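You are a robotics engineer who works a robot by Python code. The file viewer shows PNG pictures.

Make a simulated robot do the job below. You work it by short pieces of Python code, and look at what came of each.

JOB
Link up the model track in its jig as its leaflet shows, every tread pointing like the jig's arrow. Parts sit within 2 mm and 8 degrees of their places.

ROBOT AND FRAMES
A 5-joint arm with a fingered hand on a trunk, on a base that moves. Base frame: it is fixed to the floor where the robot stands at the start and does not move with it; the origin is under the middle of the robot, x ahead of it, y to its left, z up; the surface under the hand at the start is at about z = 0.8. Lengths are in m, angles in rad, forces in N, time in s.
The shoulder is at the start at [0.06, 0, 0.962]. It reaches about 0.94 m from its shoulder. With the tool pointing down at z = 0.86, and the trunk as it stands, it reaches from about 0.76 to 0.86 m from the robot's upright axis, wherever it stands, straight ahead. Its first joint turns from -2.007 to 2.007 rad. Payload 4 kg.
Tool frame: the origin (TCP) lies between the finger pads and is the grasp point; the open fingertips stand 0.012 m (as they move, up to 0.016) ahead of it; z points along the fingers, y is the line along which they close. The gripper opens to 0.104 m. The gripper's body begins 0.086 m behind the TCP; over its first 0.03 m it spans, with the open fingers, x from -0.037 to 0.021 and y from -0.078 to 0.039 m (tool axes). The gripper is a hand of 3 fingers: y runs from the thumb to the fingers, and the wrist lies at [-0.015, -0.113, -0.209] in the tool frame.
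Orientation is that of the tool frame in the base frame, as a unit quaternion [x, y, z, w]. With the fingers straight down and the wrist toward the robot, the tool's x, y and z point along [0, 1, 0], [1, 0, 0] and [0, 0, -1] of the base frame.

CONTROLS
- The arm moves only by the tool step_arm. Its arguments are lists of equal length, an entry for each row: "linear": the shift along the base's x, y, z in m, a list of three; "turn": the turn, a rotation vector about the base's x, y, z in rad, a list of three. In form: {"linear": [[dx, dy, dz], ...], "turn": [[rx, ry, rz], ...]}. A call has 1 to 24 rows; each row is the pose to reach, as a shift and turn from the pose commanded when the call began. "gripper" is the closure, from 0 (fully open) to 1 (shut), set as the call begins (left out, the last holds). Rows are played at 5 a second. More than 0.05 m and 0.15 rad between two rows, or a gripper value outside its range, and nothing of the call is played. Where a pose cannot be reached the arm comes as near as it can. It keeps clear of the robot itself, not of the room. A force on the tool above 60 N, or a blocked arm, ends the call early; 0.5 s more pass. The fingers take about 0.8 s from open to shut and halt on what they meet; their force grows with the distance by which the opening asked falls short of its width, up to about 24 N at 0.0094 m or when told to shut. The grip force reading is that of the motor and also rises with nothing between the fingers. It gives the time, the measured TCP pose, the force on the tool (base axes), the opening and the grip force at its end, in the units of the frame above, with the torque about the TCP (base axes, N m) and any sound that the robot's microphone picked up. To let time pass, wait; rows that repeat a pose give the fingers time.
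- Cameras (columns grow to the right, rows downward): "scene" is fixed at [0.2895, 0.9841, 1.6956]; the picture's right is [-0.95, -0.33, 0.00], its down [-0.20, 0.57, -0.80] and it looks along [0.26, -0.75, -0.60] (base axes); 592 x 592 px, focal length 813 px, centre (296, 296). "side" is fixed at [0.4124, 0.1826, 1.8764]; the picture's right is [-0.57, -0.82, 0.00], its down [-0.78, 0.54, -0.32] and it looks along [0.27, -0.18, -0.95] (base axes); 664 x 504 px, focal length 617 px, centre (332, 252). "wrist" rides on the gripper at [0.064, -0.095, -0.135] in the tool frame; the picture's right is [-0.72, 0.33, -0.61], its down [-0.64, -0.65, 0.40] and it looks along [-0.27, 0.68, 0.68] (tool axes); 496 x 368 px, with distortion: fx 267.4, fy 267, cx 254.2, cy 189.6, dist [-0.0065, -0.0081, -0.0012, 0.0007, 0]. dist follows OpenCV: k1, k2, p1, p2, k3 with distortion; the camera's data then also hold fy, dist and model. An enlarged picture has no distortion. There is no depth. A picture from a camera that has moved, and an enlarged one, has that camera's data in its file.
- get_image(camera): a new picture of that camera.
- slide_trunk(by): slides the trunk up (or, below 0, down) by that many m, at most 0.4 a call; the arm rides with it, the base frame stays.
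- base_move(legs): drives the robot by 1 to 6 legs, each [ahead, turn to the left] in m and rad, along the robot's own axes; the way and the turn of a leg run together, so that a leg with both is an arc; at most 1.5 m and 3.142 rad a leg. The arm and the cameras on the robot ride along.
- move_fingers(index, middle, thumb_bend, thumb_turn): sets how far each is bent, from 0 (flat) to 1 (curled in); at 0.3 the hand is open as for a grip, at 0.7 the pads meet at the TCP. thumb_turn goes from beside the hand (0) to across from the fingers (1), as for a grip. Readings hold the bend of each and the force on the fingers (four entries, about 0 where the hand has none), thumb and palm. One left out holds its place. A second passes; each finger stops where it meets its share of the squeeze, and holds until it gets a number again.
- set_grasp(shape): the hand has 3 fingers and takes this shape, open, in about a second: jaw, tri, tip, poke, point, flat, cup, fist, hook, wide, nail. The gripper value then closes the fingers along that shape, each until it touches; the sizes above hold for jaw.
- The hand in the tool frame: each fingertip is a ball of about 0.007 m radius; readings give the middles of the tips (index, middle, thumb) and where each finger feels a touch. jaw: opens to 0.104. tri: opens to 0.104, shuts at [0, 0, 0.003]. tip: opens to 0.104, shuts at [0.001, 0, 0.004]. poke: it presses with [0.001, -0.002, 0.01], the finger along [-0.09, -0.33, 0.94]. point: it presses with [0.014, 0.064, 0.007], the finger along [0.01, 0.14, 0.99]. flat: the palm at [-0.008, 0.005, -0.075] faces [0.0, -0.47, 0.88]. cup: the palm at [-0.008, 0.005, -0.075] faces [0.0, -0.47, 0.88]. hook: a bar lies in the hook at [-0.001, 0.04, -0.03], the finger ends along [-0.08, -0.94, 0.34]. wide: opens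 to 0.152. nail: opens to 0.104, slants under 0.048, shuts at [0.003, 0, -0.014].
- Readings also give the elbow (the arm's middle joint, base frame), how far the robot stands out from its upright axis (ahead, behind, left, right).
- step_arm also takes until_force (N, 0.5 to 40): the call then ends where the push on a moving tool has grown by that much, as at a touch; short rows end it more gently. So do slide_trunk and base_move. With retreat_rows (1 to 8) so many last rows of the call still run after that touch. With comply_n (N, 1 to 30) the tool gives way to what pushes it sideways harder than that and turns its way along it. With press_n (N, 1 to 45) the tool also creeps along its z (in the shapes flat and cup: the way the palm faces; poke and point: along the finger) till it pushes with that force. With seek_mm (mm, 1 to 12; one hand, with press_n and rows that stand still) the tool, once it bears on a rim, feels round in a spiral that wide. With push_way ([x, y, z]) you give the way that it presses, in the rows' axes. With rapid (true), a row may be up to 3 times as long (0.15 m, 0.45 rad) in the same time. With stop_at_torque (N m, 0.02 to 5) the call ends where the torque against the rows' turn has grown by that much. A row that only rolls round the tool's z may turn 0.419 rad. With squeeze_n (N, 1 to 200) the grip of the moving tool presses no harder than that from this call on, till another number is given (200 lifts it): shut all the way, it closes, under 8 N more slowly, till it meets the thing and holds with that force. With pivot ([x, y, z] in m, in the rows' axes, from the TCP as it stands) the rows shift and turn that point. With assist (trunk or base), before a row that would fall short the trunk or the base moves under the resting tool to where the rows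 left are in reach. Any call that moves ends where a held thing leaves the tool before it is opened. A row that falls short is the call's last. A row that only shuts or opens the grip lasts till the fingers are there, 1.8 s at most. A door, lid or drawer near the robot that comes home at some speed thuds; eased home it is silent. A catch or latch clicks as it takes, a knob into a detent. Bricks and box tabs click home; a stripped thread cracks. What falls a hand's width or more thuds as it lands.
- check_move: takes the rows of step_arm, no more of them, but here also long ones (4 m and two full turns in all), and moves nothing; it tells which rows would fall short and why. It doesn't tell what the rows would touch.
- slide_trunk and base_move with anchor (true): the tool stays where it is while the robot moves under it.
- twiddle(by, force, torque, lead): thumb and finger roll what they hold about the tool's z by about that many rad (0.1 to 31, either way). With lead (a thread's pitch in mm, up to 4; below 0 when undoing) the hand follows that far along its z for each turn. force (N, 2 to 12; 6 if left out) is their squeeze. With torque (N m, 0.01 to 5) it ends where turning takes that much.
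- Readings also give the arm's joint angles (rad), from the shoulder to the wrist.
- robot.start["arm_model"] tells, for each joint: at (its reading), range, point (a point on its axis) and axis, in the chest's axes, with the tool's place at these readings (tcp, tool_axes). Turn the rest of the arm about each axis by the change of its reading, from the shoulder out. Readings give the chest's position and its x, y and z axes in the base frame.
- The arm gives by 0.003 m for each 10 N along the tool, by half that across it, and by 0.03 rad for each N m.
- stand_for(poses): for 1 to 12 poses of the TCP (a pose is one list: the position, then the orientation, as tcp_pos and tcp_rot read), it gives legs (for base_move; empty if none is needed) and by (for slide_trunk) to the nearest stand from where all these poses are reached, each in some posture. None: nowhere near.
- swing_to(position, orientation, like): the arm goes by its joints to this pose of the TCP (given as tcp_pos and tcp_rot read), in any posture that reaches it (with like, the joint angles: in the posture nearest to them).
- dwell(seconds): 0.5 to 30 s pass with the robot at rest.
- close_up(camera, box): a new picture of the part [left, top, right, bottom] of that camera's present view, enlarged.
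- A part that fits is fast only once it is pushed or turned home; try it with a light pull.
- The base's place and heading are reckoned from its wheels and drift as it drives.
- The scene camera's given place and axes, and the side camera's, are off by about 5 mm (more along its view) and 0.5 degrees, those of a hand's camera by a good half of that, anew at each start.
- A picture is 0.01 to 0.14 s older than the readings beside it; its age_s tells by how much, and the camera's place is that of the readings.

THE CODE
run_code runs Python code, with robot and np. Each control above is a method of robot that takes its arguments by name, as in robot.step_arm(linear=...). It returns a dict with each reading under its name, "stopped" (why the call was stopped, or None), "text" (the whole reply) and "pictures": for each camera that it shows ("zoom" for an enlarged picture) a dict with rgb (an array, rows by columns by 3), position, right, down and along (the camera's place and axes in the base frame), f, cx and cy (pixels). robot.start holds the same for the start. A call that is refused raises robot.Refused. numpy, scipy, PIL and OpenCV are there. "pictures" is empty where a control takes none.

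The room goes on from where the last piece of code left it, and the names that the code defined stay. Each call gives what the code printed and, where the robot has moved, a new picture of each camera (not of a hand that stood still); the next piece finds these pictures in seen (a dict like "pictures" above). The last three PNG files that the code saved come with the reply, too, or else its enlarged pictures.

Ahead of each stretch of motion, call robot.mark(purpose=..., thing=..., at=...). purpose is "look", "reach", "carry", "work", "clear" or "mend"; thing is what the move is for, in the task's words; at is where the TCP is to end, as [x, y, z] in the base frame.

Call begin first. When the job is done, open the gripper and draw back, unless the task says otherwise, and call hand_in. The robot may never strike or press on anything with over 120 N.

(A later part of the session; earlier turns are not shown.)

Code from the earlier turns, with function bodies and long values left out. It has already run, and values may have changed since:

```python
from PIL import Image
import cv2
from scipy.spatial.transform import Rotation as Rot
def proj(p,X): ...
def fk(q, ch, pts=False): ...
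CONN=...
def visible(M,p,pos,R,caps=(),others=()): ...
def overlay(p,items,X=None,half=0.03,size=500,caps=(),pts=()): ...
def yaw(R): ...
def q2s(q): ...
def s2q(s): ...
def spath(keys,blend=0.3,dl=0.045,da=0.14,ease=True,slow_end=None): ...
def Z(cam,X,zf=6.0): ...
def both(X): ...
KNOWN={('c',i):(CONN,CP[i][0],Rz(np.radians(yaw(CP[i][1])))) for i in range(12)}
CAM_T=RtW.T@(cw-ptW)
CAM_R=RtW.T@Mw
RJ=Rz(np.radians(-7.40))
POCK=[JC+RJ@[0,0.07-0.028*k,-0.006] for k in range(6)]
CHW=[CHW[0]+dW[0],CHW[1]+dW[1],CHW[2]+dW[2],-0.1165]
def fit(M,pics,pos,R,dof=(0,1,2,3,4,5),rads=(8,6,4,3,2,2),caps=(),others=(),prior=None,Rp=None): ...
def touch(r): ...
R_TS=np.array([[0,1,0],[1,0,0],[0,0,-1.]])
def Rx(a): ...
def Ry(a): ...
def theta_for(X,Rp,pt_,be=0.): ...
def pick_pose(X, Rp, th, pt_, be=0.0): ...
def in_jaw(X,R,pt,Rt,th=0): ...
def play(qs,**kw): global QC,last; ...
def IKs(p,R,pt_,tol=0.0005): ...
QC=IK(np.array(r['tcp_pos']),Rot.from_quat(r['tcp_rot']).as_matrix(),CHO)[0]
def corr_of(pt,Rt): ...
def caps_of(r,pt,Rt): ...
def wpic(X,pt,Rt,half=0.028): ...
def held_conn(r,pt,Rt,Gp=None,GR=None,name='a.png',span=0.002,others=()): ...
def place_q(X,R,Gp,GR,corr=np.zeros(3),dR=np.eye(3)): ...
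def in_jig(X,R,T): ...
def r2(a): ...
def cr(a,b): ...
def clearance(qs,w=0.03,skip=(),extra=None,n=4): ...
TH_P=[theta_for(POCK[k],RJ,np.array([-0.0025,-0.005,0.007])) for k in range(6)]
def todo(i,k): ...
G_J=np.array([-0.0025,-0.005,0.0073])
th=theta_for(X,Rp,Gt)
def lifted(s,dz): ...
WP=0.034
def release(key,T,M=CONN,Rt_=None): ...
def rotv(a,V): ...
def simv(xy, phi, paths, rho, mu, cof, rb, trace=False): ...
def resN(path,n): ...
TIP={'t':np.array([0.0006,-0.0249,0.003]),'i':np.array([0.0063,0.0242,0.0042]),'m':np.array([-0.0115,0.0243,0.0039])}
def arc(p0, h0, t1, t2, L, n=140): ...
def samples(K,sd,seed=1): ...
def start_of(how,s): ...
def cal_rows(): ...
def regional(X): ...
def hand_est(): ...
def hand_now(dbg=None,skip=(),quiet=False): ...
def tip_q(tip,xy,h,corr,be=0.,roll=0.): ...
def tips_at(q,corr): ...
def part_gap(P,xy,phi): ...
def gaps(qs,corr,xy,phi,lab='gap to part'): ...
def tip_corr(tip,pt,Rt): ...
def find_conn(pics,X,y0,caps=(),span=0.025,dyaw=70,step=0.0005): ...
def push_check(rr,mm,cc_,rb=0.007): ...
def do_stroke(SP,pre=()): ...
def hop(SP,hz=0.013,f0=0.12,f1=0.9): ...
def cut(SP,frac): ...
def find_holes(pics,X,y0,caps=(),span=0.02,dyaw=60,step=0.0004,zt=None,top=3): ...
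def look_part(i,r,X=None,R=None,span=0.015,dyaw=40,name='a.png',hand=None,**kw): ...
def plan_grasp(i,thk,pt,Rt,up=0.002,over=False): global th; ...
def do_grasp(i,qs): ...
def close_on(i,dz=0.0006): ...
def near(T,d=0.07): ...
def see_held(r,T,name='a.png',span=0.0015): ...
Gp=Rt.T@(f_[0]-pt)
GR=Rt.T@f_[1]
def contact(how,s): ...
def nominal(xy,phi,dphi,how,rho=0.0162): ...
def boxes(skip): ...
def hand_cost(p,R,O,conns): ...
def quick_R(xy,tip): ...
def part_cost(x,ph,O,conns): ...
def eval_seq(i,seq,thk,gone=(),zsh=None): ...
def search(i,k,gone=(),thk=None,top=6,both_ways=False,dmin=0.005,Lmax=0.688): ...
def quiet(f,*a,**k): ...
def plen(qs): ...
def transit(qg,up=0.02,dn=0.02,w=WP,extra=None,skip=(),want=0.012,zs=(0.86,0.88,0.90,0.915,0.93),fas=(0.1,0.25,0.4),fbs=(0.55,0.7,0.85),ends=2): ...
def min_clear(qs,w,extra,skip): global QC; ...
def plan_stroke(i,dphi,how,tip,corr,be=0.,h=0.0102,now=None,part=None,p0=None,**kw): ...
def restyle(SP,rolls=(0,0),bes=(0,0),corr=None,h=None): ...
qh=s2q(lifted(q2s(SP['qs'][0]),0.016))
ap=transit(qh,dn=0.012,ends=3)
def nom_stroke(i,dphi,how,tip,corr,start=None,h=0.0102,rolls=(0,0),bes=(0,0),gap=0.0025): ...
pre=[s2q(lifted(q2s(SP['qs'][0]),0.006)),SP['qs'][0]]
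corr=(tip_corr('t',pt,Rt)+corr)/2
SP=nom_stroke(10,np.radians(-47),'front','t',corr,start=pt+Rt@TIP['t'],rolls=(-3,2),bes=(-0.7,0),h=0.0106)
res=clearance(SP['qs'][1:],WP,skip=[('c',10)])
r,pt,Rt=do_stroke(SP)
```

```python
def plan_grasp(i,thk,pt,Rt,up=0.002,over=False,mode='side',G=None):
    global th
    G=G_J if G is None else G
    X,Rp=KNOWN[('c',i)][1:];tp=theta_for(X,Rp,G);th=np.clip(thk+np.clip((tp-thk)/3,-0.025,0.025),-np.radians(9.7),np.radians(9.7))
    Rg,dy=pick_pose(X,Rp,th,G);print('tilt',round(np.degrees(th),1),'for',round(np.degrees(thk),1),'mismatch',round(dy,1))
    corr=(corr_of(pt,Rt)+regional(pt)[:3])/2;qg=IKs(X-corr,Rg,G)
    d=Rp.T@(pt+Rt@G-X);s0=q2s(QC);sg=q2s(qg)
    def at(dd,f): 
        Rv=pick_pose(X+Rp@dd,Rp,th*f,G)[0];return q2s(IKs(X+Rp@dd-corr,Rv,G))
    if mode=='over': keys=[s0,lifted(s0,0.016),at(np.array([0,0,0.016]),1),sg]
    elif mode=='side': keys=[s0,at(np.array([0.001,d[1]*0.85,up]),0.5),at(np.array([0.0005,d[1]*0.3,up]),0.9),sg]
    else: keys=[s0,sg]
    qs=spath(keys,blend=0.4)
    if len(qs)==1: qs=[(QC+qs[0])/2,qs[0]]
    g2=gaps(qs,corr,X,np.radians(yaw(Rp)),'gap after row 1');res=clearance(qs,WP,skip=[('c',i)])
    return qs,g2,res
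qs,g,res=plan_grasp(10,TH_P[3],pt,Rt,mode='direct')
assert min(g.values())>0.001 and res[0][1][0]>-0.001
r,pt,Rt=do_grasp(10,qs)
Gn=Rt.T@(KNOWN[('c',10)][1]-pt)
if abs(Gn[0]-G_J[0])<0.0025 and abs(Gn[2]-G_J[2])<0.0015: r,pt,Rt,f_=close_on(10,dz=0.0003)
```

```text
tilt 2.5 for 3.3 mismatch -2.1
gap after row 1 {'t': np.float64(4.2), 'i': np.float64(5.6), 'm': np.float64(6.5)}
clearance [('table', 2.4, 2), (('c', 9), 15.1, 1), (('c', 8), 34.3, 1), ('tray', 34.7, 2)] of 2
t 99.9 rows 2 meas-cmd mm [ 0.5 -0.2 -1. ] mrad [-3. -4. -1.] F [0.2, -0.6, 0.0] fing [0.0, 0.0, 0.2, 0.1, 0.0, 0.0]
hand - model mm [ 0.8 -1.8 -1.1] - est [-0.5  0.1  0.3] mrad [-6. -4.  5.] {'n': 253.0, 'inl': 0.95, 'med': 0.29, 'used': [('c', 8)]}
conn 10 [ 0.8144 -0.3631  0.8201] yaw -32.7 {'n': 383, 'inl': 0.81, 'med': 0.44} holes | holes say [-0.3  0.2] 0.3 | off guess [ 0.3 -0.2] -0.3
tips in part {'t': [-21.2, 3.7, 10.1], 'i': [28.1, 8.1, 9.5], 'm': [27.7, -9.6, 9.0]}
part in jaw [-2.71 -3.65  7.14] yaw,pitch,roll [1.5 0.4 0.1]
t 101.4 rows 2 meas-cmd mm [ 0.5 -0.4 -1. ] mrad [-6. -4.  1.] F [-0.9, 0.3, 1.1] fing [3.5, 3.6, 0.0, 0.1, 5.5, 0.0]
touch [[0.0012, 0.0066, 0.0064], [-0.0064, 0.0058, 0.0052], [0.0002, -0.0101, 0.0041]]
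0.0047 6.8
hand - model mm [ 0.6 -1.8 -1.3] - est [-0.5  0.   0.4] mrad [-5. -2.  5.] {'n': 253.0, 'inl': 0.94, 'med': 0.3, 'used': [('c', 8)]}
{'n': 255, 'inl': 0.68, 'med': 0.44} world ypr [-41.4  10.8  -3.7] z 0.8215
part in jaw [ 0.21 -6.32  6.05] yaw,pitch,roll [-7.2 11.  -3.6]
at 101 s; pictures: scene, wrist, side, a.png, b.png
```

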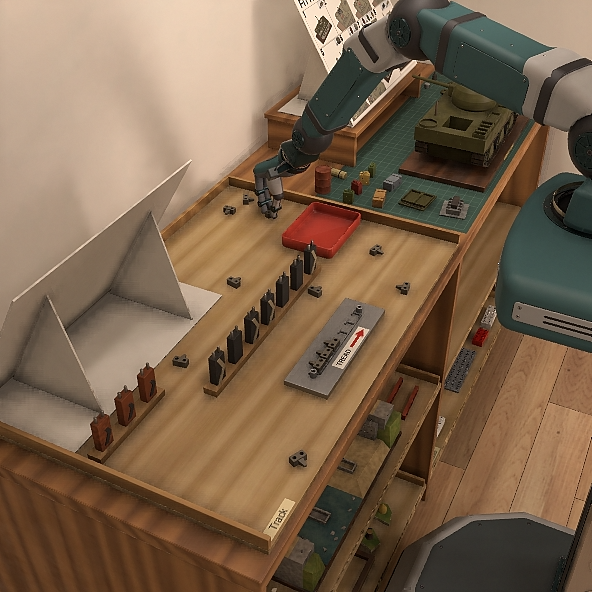

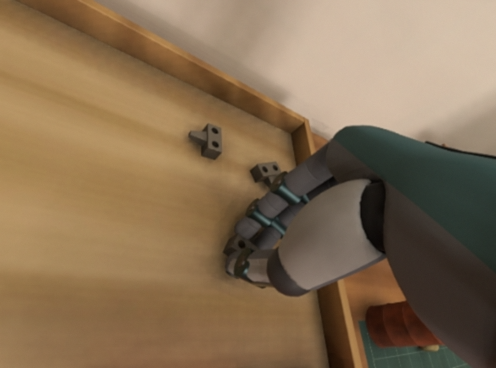

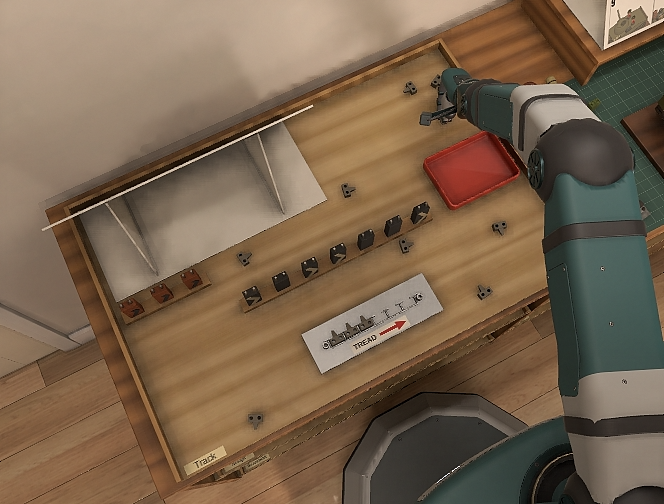

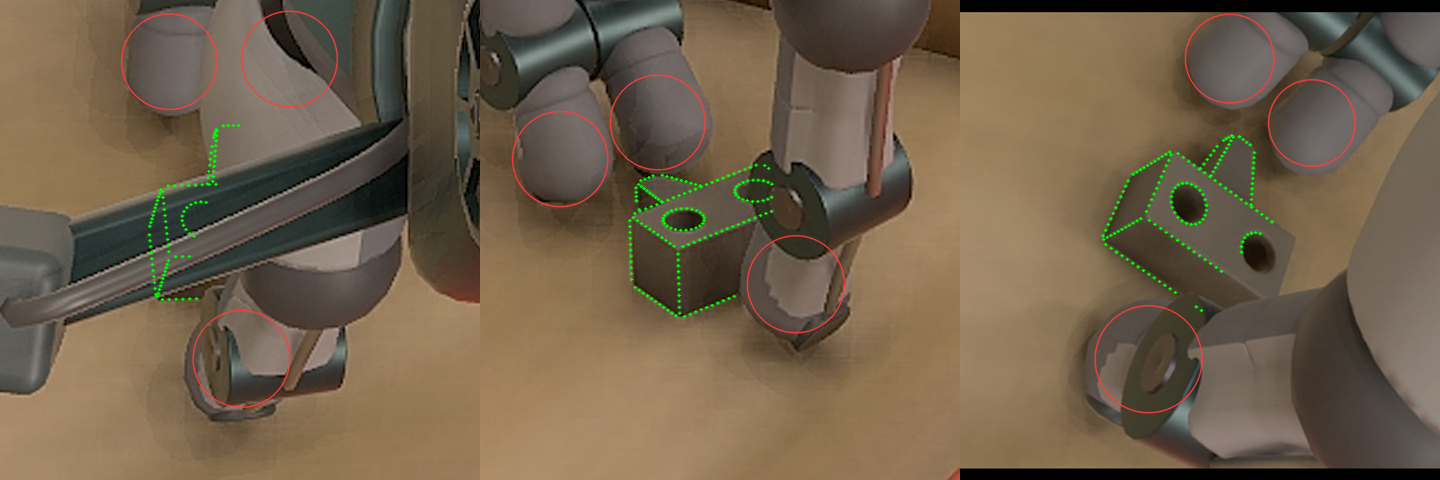

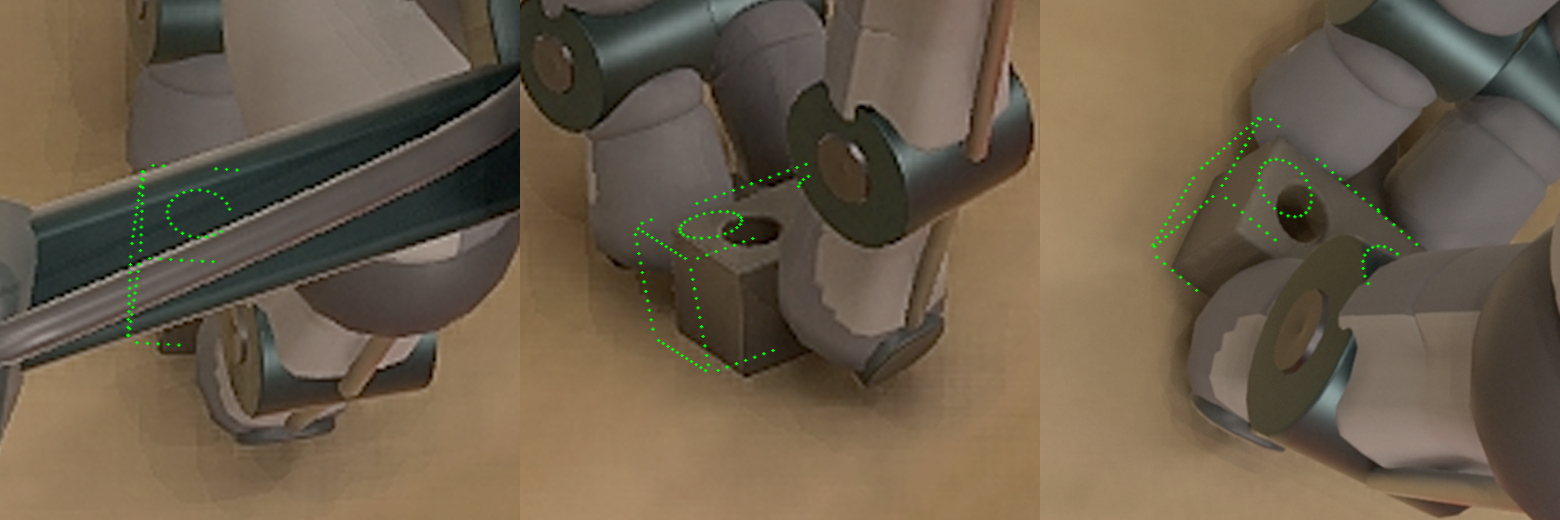

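```python
_caps0=caps_of
def caps_of(r,pt,Rt):
    C=_caps0(r,pt,Rt);cb=CAM_T-CAM_R[:,2]*0.016
    return C+[(Rt@cb+pt,Rt@cb+pt+1e-4,0.0155),(Rt@(cb+(np.array([-0.005,-0.045,-0.135])-cb)*0.22)+pt,Rt@np.array([-0.005,-0.045,-0.135])+pt,0.010)]
p=Z('side',pt);im=overlay(p,[KNOWN[('c',10)]],half=0.09,size=800)
u,v=proj(p,KNOWN[('c',10)][1])[0];hp=0.09*p['f']/((KNOWN[('c',10)][1]-p['position'])@p['along']);k=800/(2*hp)
for a,b,rad in caps_of(r,pt,Rt)[-2:]:
    for t in np.linspace(0,1,6):
        c=a+(b-a)*t;q=(proj(p,c)[0]-[u,v])*k+400;cv2.circle(im,(int(q[0]),int(q[1])),int(k*rad*p['f']/((c-p['position'])@p['along'])),(255,0,0),1)
Image.fromarray(im).save('a.png')
```

```text
at 101 s; pictures: a.png
```

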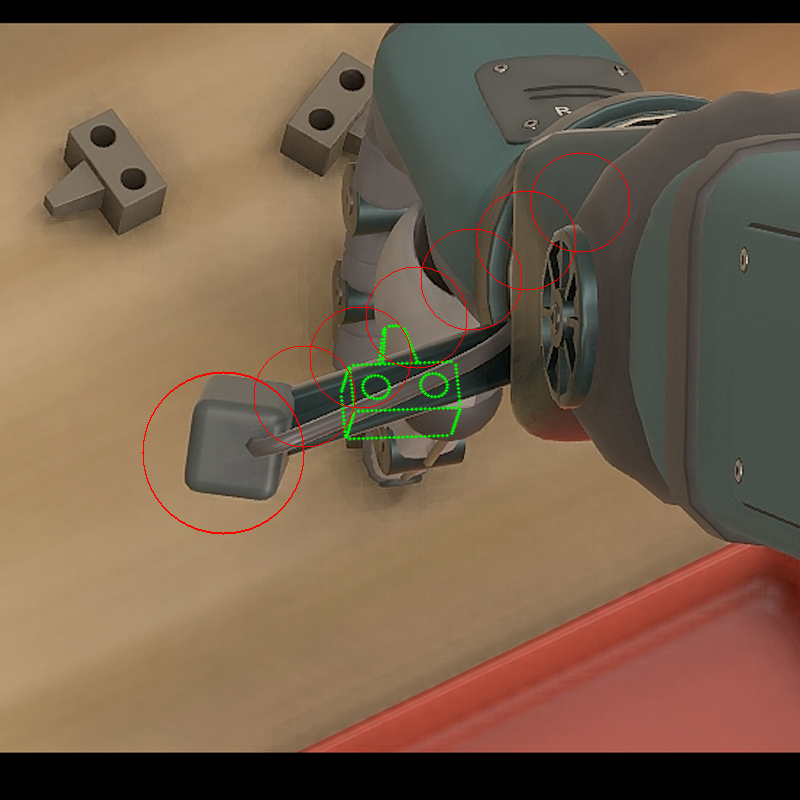

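```python
def caps_of(r,pt,Rt):
    C=_caps0(r,pt,Rt);cb=CAM_T-CAM_R[:,2]*0.012
    return C+[(Rt@cb+pt,Rt@cb+pt+1e-4,0.014),(Rt@cb+pt,Rt@np.array([0.0,-0.082,-0.14])+pt,0.0085)]
_visible0=visible
def visible(M,p,pos,R,caps=(),others=()):
    return _visible0(M,p,pos,R,[c for c in caps if np.linalg.norm(c[0]-p['position'])>0.02],others)
def fit_held(M,X0,R0,r,pt,Rt,span=0.002,pics=None,rads=(8,5,3,2),prior=(0.004,0.05),caps=None,others=()):
    pics=pics or both(X0);best=None;caps=caps_of(r,pt,Rt) if caps is None else caps
    for d in [np.zeros(3)]+[s*span*Rt[:,j] for j in range(3) for s in (1,-1)]:
        for rd in ((rads,(4,3,2)) if not d.any() else ((5,3,2),)):
            f_=fit(M,pics,X0+d,R0,rads=rd,caps=caps,prior=prior,others=others);s_=f_[2]['inl']*f_[2]['n']/(0.15+f_[2]['med'])
            if best is None or s_>best[0]:best=(s_,f_)
    return best[1],pics
def close_on(i,dz=0.0006):
    q=s2q(lifted(q2s(QC),dz));r=play([q,q.copy()],gripper=1.0);touch(r);print(r['grip_width'],r['grasp_force'])
    pt,Rt=hand_now(skip=[('c',i)]);f_=held_conn(r,pt,Rt,Gp=np.array([-0.003,-0.005,0.0075]),GR=R_TS@Rx(-th)@Ry(0.08),name='b.png');return r,pt,Rt,f_
f_=held_conn(r,pt,Rt,Gp=np.array([-0.003,-0.005,0.0075]),GR=R_TS@Rx(-th)@Ry(0.08),name='b.png')
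```

```text
{'n': 145, 'inl': 0.8, 'med': 0.33} world ypr [-34.8   2.    0.9] z 0.8186
part in jaw [-1.62 -4.45  8.85] yaw,pitch,roll [-0.6  2.3  0.9]
at 101 s; pictures: b.png
```

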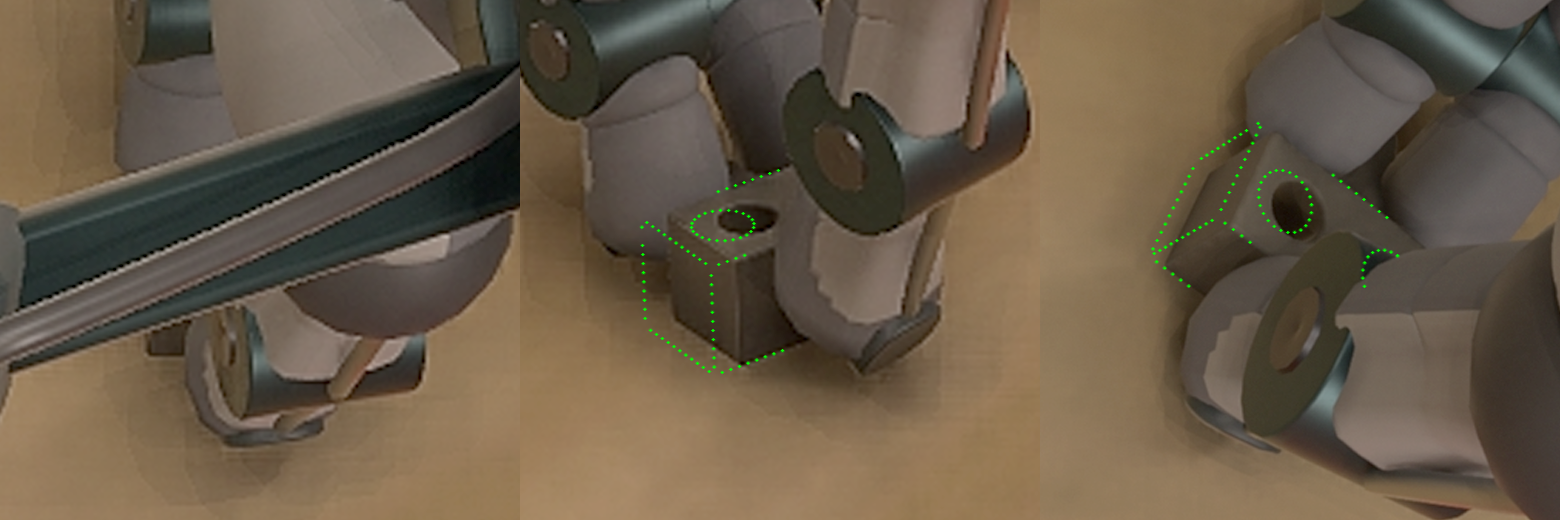

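```python
X0=pt+Rt@np.array([-0.003,-0.005,0.0075]);pics=both(X0)+[wpic(X0,pt,Rt)];caps=caps_of(r,pt,Rt);out=[]
for gx in (-0.006,-0.0045,-0.003):
  for gy in (-0.004,-0.006):
    for gz in (0.006,0.008):
        f2=fit(CONN,pics,pt+Rt@[gx,gy,gz],Rt@R_TS@Rx(-th)@Ry(0.08),rads=(4,3,2),caps=caps,prior=(0.004,0.05));print(gx,gy,gz,f2[2],end=' ');in_jaw(f2[0],f2[1],pt,Rt,th);out.append((f2[2]['inl']*f2[2]['n']/(0.15+f2[2]['med']),f2))
f2=max(out,key=lambda t:t[0])[1]
Image.fromarray(np.hstack([overlay(p,[(CONN,f2[0],f2[1])],half=0.025,size=520,caps=caps) for p in pics])).save('b.png')
```

```text
-0.006 -0.004 0.006 {'n': 106, 'inl': 0.76, 'med': 0.49} part in jaw [-6.76 -2.88  7.25] yaw,pitch,roll [-5.4  1.6 -0.8]
-0.006 -0.004 0.008 {'n': 85, 'inl': 0.68, 'med': 0.35} part in jaw [-6.07 -3.6  10.17] yaw,pitch,roll [2.4 8.  5.7]
-0.006 -0.006 0.006 {'n': 103, 'inl': 0.78, 'med': 0.45} part in jaw [-5.67 -6.4   6.07] yaw,pitch,roll [0.1 6.8 1.8]
-0.006 -0.006 0.008 {'n': 86, 'inl': 0.72, 'med': 0.45} part in jaw [-6.39 -4.3   8.82] yaw,pitch,roll [2.8 6.6 1.3]
-0.0045 -0.004 0.006 {'n': 116, 'inl': 0.75, 'med': 0.33} part in jaw [-4.81 -3.57  6.15] yaw,pitch,roll [ 0.4  2.2 -0.6]
-0.0045 -0.004 0.008 {'n': 130, 'inl': 0.8, 'med': 0.37} part in jaw [-4.34 -4.67  8.48] yaw,pitch,roll [ 0.   3.1 -1.3]
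-0.0045 -0.006 0.006 {'n': 118, 'inl': 0.7, 'med': 0.44} part in jaw [-4.34 -5.31  7.99] yaw,pitch,roll [-0.9  5.2  6.1]
-0.0045 -0.006 0.008 {'n': 135, 'inl': 0.81, 'med': 0.38} part in jaw [-4.33 -4.69  8.48] yaw,pitch,roll [ 0.   3.1 -1.2]
-0.003 -0.004 0.006 {'n': 135, 'inl': 0.7, 'med': 0.48} part in jaw [-2.4  -3.97  6.47] yaw,pitch,roll [ 1.1  3.3 -0.9]
-0.003 -0.004 0.008 {'n': 143, 'inl': 0.76, 'med': 0.33} part in jaw [-3.19 -4.64  8.62] yaw,pitch,roll [0.4 3.6 0.9]
-0.003 -0.006 0.006 {'n': 176, 'inl': 0.71, 'med': 0.45} part in jaw [-2.96 -5.21  7.85] yaw,pitch,roll [1.6 5.5 0.2]
-0.003 -0.006 0.008 {'n': 161, 'inl': 0.71, 'med': 0.39} part in jaw [-3.07 -4.98  8.18] yaw,pitch,roll [2.4 5.8 0.7]
at 101 s; pictures: b.png
```

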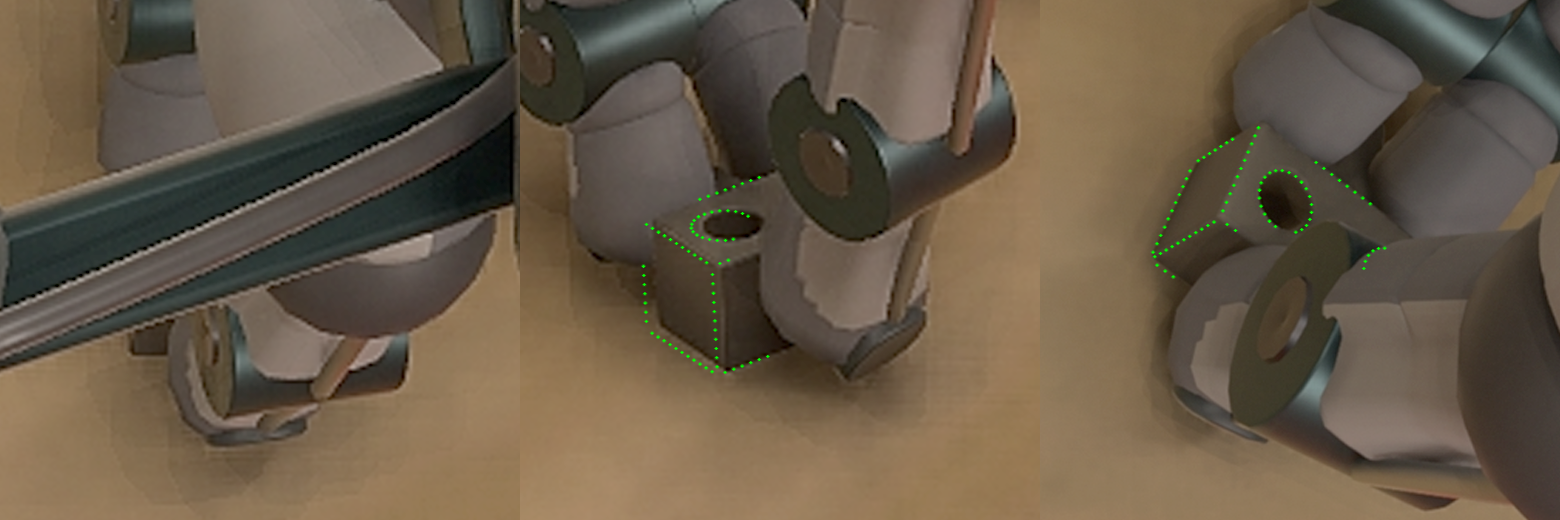

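```python
def held_at(pt,Rt,G=(-0.003,-0.0049,0.0078),pitch=5.5): return (pt+Rt@np.array(G),Rt@R_TS@Rx(-th)@Ry(np.radians(pitch)),{})
def carry2(key,T,Rtar,f_,pt,Rt,hover,corr=None,extra=None,w=0.012,want=0.012,up=0.025,dn=0.012,**kw):
    global Gp,GR
    Gp=Rt.T@(f_[0]-pt);GR=Rt.T@f_[1];KNOWN.pop(key,None)
    qh=place_q(T+[0,0,hover],Rtar,Gp,GR,regional(T)[:3] if corr is None else corr)
    ex=extra or [(Gp+GR@[0,s*0.006,0],0.0085) for s in (1,-1)]
    qs=transit(qh,up=up,dn=dn,w=w,extra=ex,want=want,ends=3,**kw);res=clearance(qs,w,extra=ex,n=6)
    R_=fk(qh,CHW)[1]@GR;print('part ypr at place',Rot.from_matrix(Rtar.T@R_).as_euler('ZYX',degrees=True).round(1),'q',qh.round(2));return qs,res
T=POCK[3]
qs,res=carry2(('c',10),T,RJ,held_at(pt,Rt),pt,Rt,0.010,zs=(0.90,0.915,0.93))
if res[0][1][0]>0.001:
    robot.mark(purpose='carry',thing='connector',at=(T+[0.005,0,0.008]).tolist())
    r=play(qs);touch(r);print(r['grip_width'],r['grasp_force'])
    pt,Rt,f_=see_held(r,T)
```

```text
transit (0.93, 0.4, 0.7) mid clearance 20.9 rows 15
clearance [(('p', 2), 4.0, 15), ('table', 6.4, 1), ('jig', 8.2, 15), (('l', 4), 20.9, 10), (('l', 5), 21.7, 9), (('p', 1), 30.7, 15)] of 15
part ypr at place [0.6 0.1 0.7] q [-0.06  1.02  2.5  -1.13  0.08]
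t 104.8 rows 15 meas-cmd mm [-1.5  0.4 -0.7] mrad [ 1.  5. -3.] F [0.2, -0.7, 0.1] fing [6.6, 4.8, 0.0, 0.0, 10.1, 0.1]
touch [[0.0051, 0.0042, 0.004], [-0.0093, 0.0032, 0.0037], [-0.0003, -0.0094, 0.0041]]
0.0055 9.7
hand - model mm [ 1.7  1.3 -0.4] - est [0.3 0.  0.3] mrad [-1.  4. -1.] {'n': 1566.0, 'inl': 0.85, 'med': 0.33, 'used': [('j', 0.05), ('j', -0.1), ('l', 1), ('j', 0.1), ('l', 3)]}
{'n': 250, 'inl': 0.69, 'med': 0.38} world ypr [-7.8 -2.3  3. ] z 0.844
part in jaw [-2.19 -5.08  6.31] yaw,pitch,roll [-0.9  2.9  2.3]
off target (jig axes) mm [-2.25  0.98 11.87] ypr [-0.4 -2.3  3. ]
at 105 s; pictures: scene, wrist, side, a.png
```

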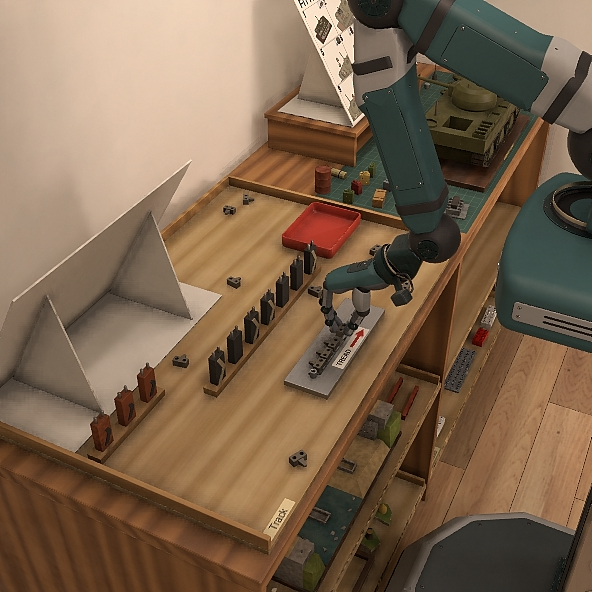

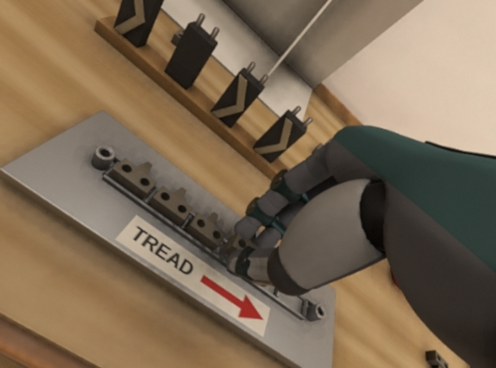

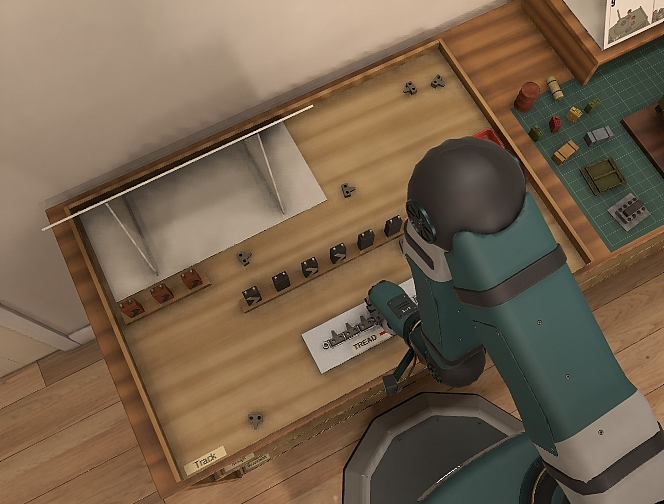

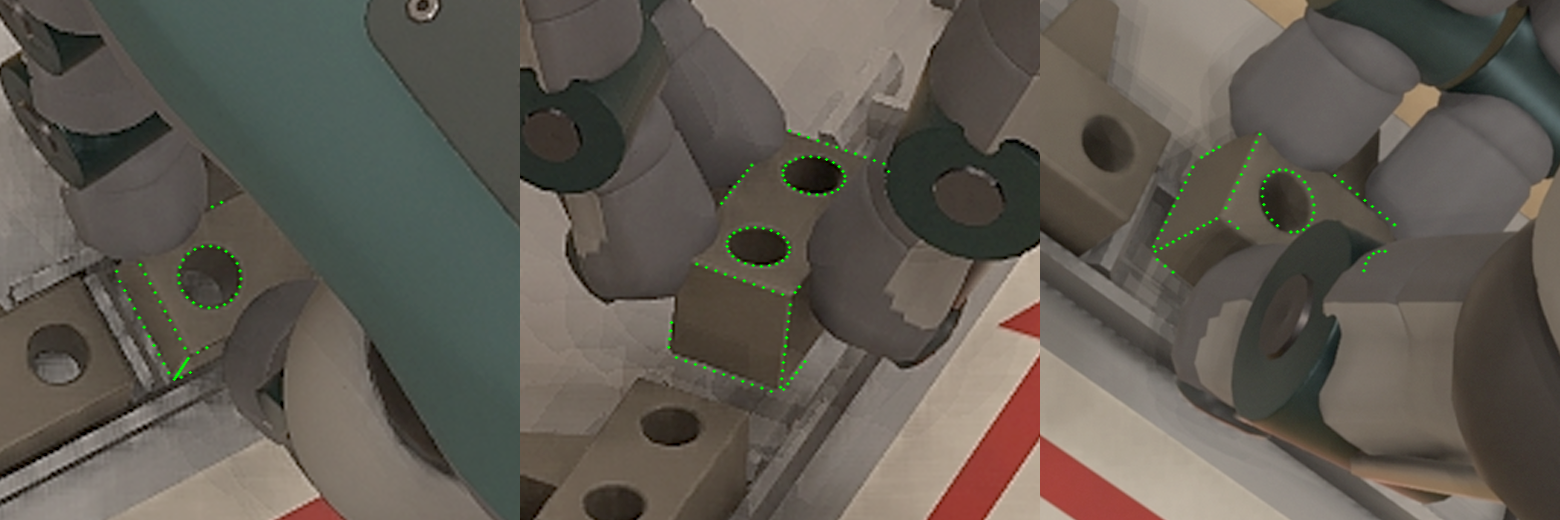

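```python
def polish(M,pics,f0,caps,others=(),n=10,sp=0.0008,sr=0.05,seed=0):
    g=np.random.default_rng(seed);sc=lambda f:f[2]['inl']*f[2]['n']/(0.15+f[2]['med']);best=fit(M,pics,f0[0],f0[1],rads=(3,2,2),caps=caps,others=others,prior=(0.004,0.2))
    for k in range(n):
        f2=fit(M,pics,best[0]+g.normal(size=3)*sp,Rot.from_rotvec(g.normal(size=3)*sr).as_matrix()@best[1],rads=(4,3,2,2),caps=caps,others=others,prior=(0.004,0.2))
        if sc(f2)>sc(best): best=f2
    return best
def see_held(r,T,name='a.png',span=0.0015,hand=None,M=None,half=None,Rtar=None):
    global Gp,GR
    M=M or CONN;pt,Rt=hand or hand_now();X0=pt+Rt@Gp;pics=both(X0)+[wpic(X0,pt,Rt,half=0.028 if M is CONN else 0.045)];caps=caps_of(r,pt,Rt);oth=near(T,0.09)
    f_,_=fit_held(M,X0,Rt@GR,r,pt,Rt,pics=pics,span=span,others=oth,caps=caps);f_=polish(M,pics,f_,caps,oth)
    print(f_[2],end=' ');in_jaw(f_[0],f_[1],pt,Rt,th);in_jig(f_[0],f_[1],T);Gp=Rt.T@(f_[0]-pt);GR=Rt.T@f_[1]
    Image.fromarray(np.hstack([overlay(p,[(M,f_[0],f_[1])],half=half or (0.025 if M is CONN else 0.045),size=480,caps=caps) for p in pics])).save(name);return pt,Rt,f_
pt,Rt,f_=see_held(r,T,hand=(pt,Rt))
```

```text
{'n': 250, 'inl': 0.72, 'med': 0.4} part in jaw [-2.19 -5.02  6.32] yaw,pitch,roll [-0.8  2.3  2.3]
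off target (jig axes) mm [-2.19  0.98 11.86] ypr [-0.3 -2.9  3. ]
at 105 s; pictures: a.png
```

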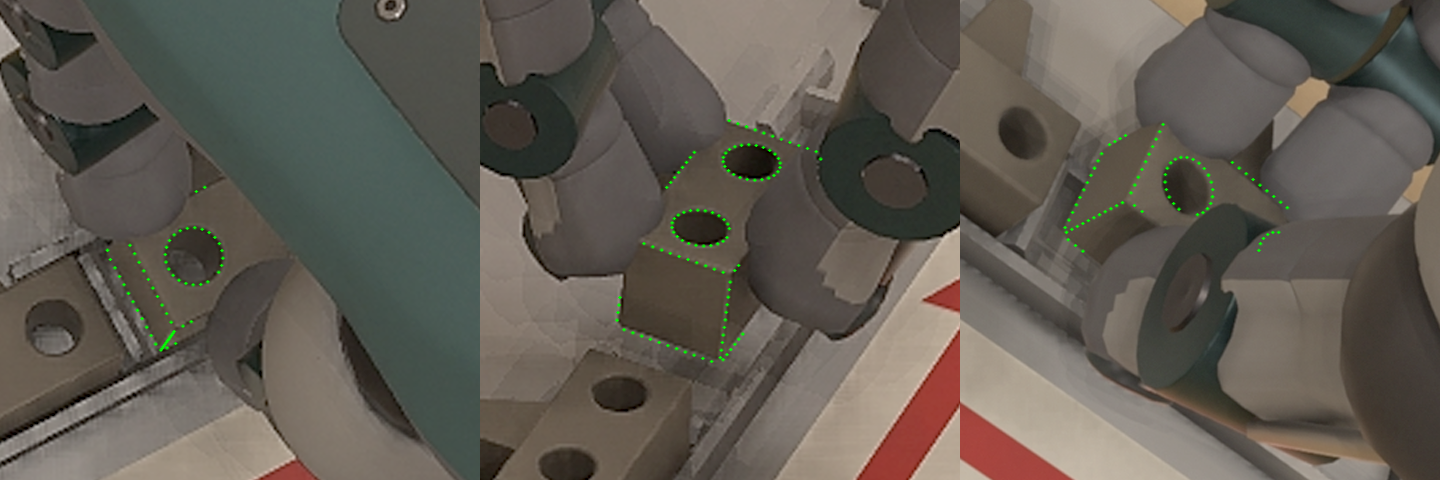

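```python
def lower2(T,Rtar,corr,z1,z2,n=2,**kw):
    q1=place_q(T+[0,0,z1],Rtar,Gp,GR,corr);q2=place_q(T+[0,0,z2],Rtar,Gp,GR,corr)
    r=play([q1]+[q1+(q2-q1)*t for t in np.linspace(0,1,n+1)[1:]],**kw);touch(r);return r
robot.mark(purpose='carry',thing='connector',at=(T+[0.005,0,0.008]).tolist())
r=lower2(T,RJ,np.array([0.0029,0.0009,-0.0003]),0.0065,0.0008)
pt,Rt,f_=see_held(r,T)
```

```text
t 105.7 rows 3 meas-cmd mm [ 0.7  0.1 -0.1] mrad [ 0. -5. -1.] F [0.1, 1.8, 4.7] fing [6.4, 9.8, 0.0, 0.1, 11.0, 0.0]
touch [[0.0045, 0.003, 0.0035], [-0.0108, 0.0038, 0.0074], [-0.0004, -0.0098, 0.0037]]
hand - model mm [3.3 0.6 0.7] - est [-0.7 -0.2  0.5] mrad [-3. -4. -1.] {'n': 1499.0, 'inl': 0.82, 'med': 0.36, 'used': [('j', 0.05), ('j', -0.1), ('l', 1), ('j', 0.1), ('l', 3)]}
{'n': 219, 'inl': 0.91, 'med': 0.24} part in jaw [-2.18 -5.34  7.  ] yaw,pitch,roll [-3.5  1.9  1.6]
off target (jig axes) mm [ 0.13 -0.3   1.11] ypr [-1.5 -0.6  1. ]
at 106 s; pictures: scene, wrist, side, a.png
```

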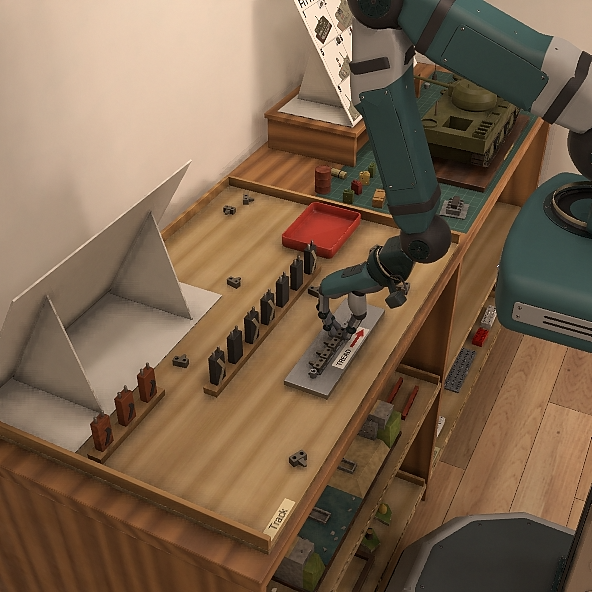

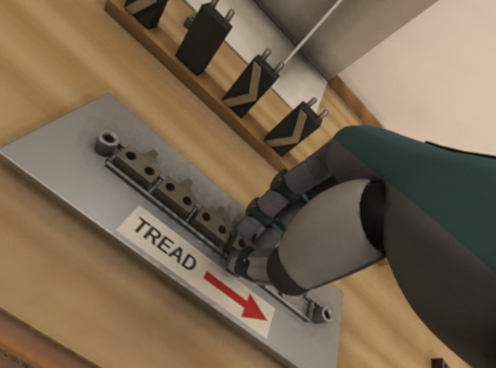

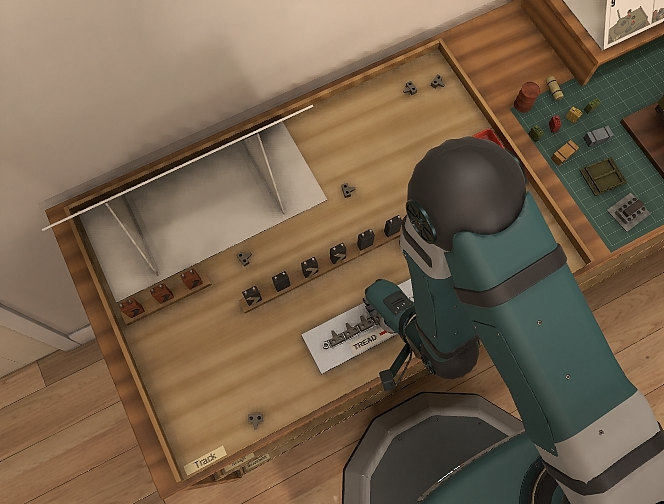

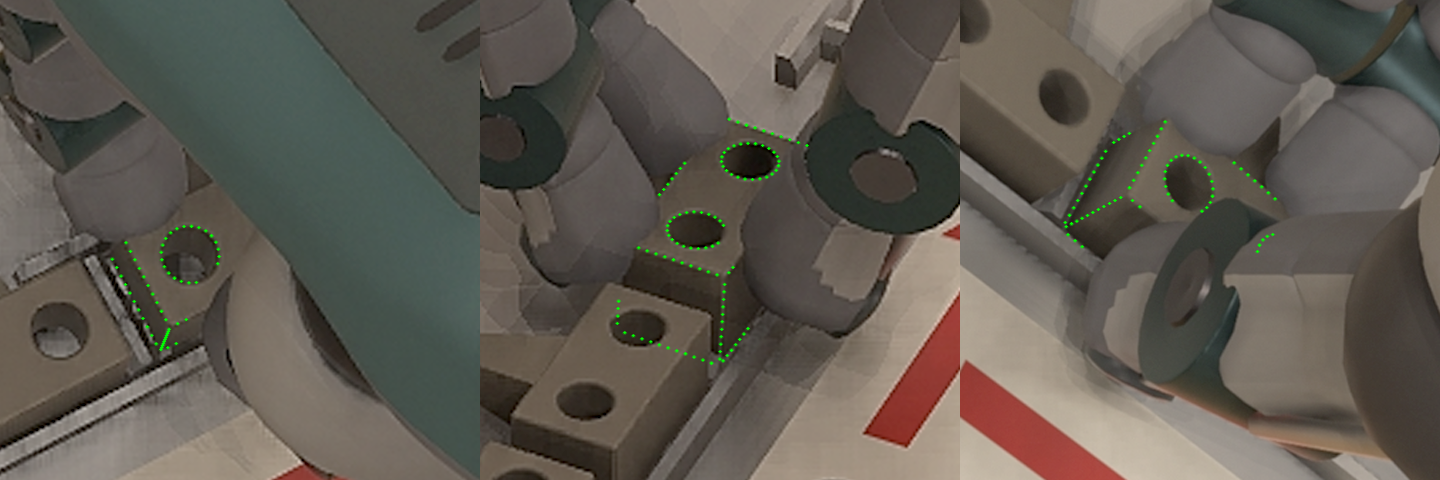

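```python
r,pt,Rt=release(('p',3),T)
search(8,4,top=8)
```

```text
t 107.2 rows 1 meas-cmd mm [ 0.7  0.2 -0.1] mrad [ 0. -2.  1.] F [0.5, 0.5, 0.3] fing [0.0, 0.0, 0.1, 0.1, 0.0, 0.0]
hand - model mm [3.3 0.7 0.7] - est [-0.7 -0.1  0.1] mrad [-2. -2. -1.] {'n': 1505.0, 'inl': 0.82, 'med': 0.34, 'used': [('j', 0.05), ('j', -0.1), ('l', 1), ('j', 0.1), ('l', 3)]}
{'n': 467, 'inl': 0.82, 'med': 0.31}
off target (jig axes) mm [-0.28 -0.29 -0.07] ypr [-0.4 -0.3  0. ]
conn 8 gone () turn -112
   0.164 [('end', 'i', -112)] 6.8 hand0 0.674 [ 0.861 -0.279]
   0.166 [('end', 'i', -45), ('front', 't', -67)] 6.9 hand0 0.679 [ 0.896 -0.325]
   0.177 [('end', 'i', -61), ('front', 't', -50)] 6.8 hand0 0.674 [ 0.882 -0.318]
   0.19 [('end', 'i', -78), ('front', 't', -34)] 6.8 hand0 0.674 [ 0.871 -0.307]
   0.192 [('end', 'i', -28), ('horn', 'm', -84)] 7.2 hand0 0.674 [ 0.879 -0.363]
   0.194 [('end', 'm', -28), ('horn', 'm', -84)] 3.4 self0 0.674 [ 0.879 -0.363]
   0.198 [('front', 'i', -61), ('horn', 'm', -50)] 2.8 hand0 0.689 [ 0.91  -0.338]
   0.199 [('front', 'i', -45), ('horn', 'm', -67)] 2.8 hand0 0.689 [ 0.905 -0.348]
at 107 s; pictures: scene, wrist, side, a.png
```

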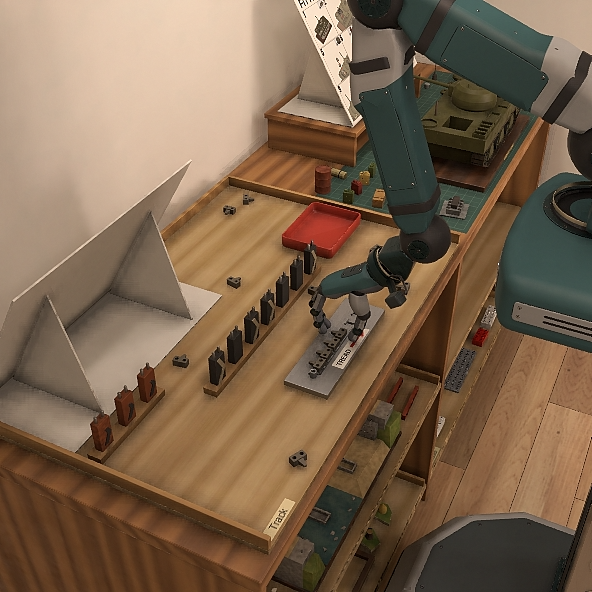

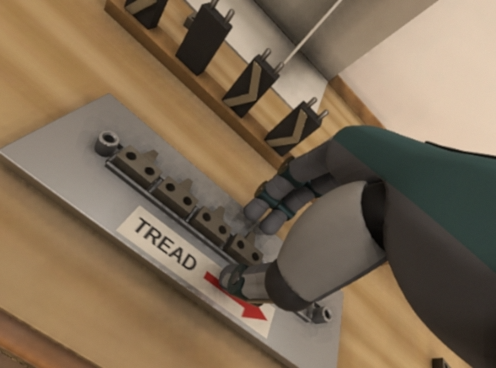

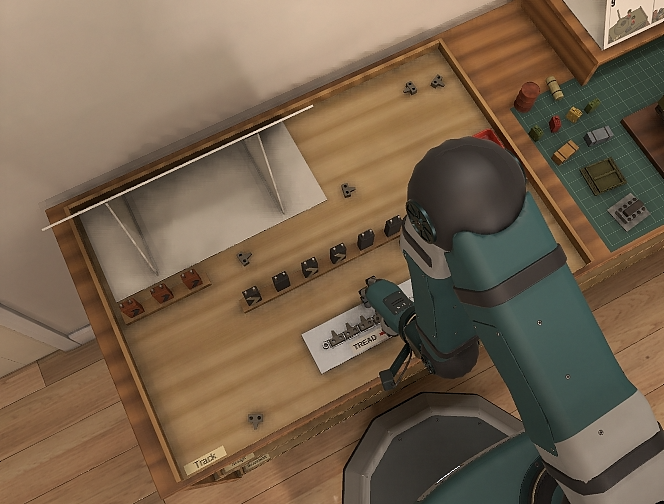

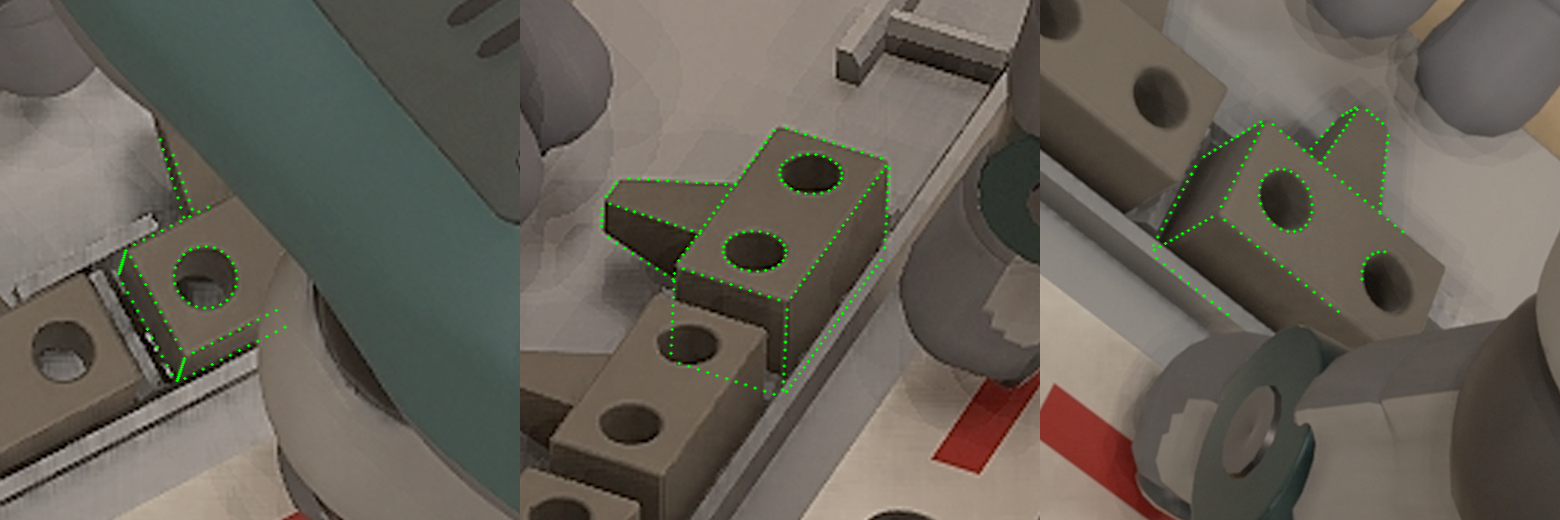

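```python
def go_hover(SP,hz=0.014,**kw):
    i=SP['i'];qh=s2q(lifted(q2s(SP['qs'][0]),hz));ap=transit(qh,dn=0.012,ends=3,**kw)
    gaps(ap[-4:]+SP['qs'][:1],SP['corr'],SP['X'],SP['phi0']);print('stroke',end=' ');keep=globals()['QC'];globals()['QC']=qh
    res2=clearance(SP['qs'],WP,skip=[('c',i)],n=4);globals()['QC']=keep
    res=clearance(ap,WP,skip=[('c',i)],n=6);assert res[0][1][0]>0.002 and res2[0][1][0]>0.001
    robot.mark(purpose='reach',thing='connector',at=fk(SP['qs'][0],CHW)[0].tolist())
    r=play(ap);pt,Rt,X2,ph2=look_part(i,r,span=0.005,dyaw=12);return r,pt,Rt
corr=regional(KNOWN[('c',8)][1])[:3];print(corr)
SP=nom_stroke(8,np.radians(-50),'end','i',corr)
r,pt,Rt=go_hover(SP)
```

```text
[ 0.0015 -0.0017 -0.0003]
len 50.0 turn -45.0 +- 6.7 ends [ 0.8613 -0.329 ] ball in part [ -2.1 -19. ] +- [1.4 0. ]
transit (0.93, 0.25, 0.55) mid clearance 18.4 rows 16
gap to part {'t': np.float64(7.3), 'i': np.float64(2.3), 'm': np.float64(8.0)}
stroke clearance [('table', 3.2, 2), (('c', 9), 8.5, 5), ('rimB', 25.9, 1), ('tray', 56.0, 9)] of 9
clearance [(('p', 3), 3.8, 1), (('p', 2), 6.5, 1), ('jig', 9.9, 1), ('table', 17.2, 16), (('l', 4), 18.4, 4), (('l', 3), 25.1, 4)] of 16
t 110.8 rows 16 meas-cmd mm [-1.2 -0.6 -1.9] mrad [1. 3. 0.] F [-0.9, 0.1, -0.3] fing [0.1, 0.0, 0.0, 0.0, 0.0, 0.1]
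no landmarks; est - model [ 0.  -2.  -1.7] {'n': 0}
conn 8 [ 0.899  -0.3466  0.8201] yaw 85.0 {'n': 500, 'inl': 0.75, 'med': 0.41} holes | holes say [-0.8 -0. ] -3.2 | off guess [0.4 0. ] 0.2
tips in part {'t': [8.2, 28.0, 24.1], 'i': [-4.8, -19.7, 22.8], 'm': [-21.3, -13.2, 23.1]}
at 111 s; pictures: scene, wrist, side, a.png
```

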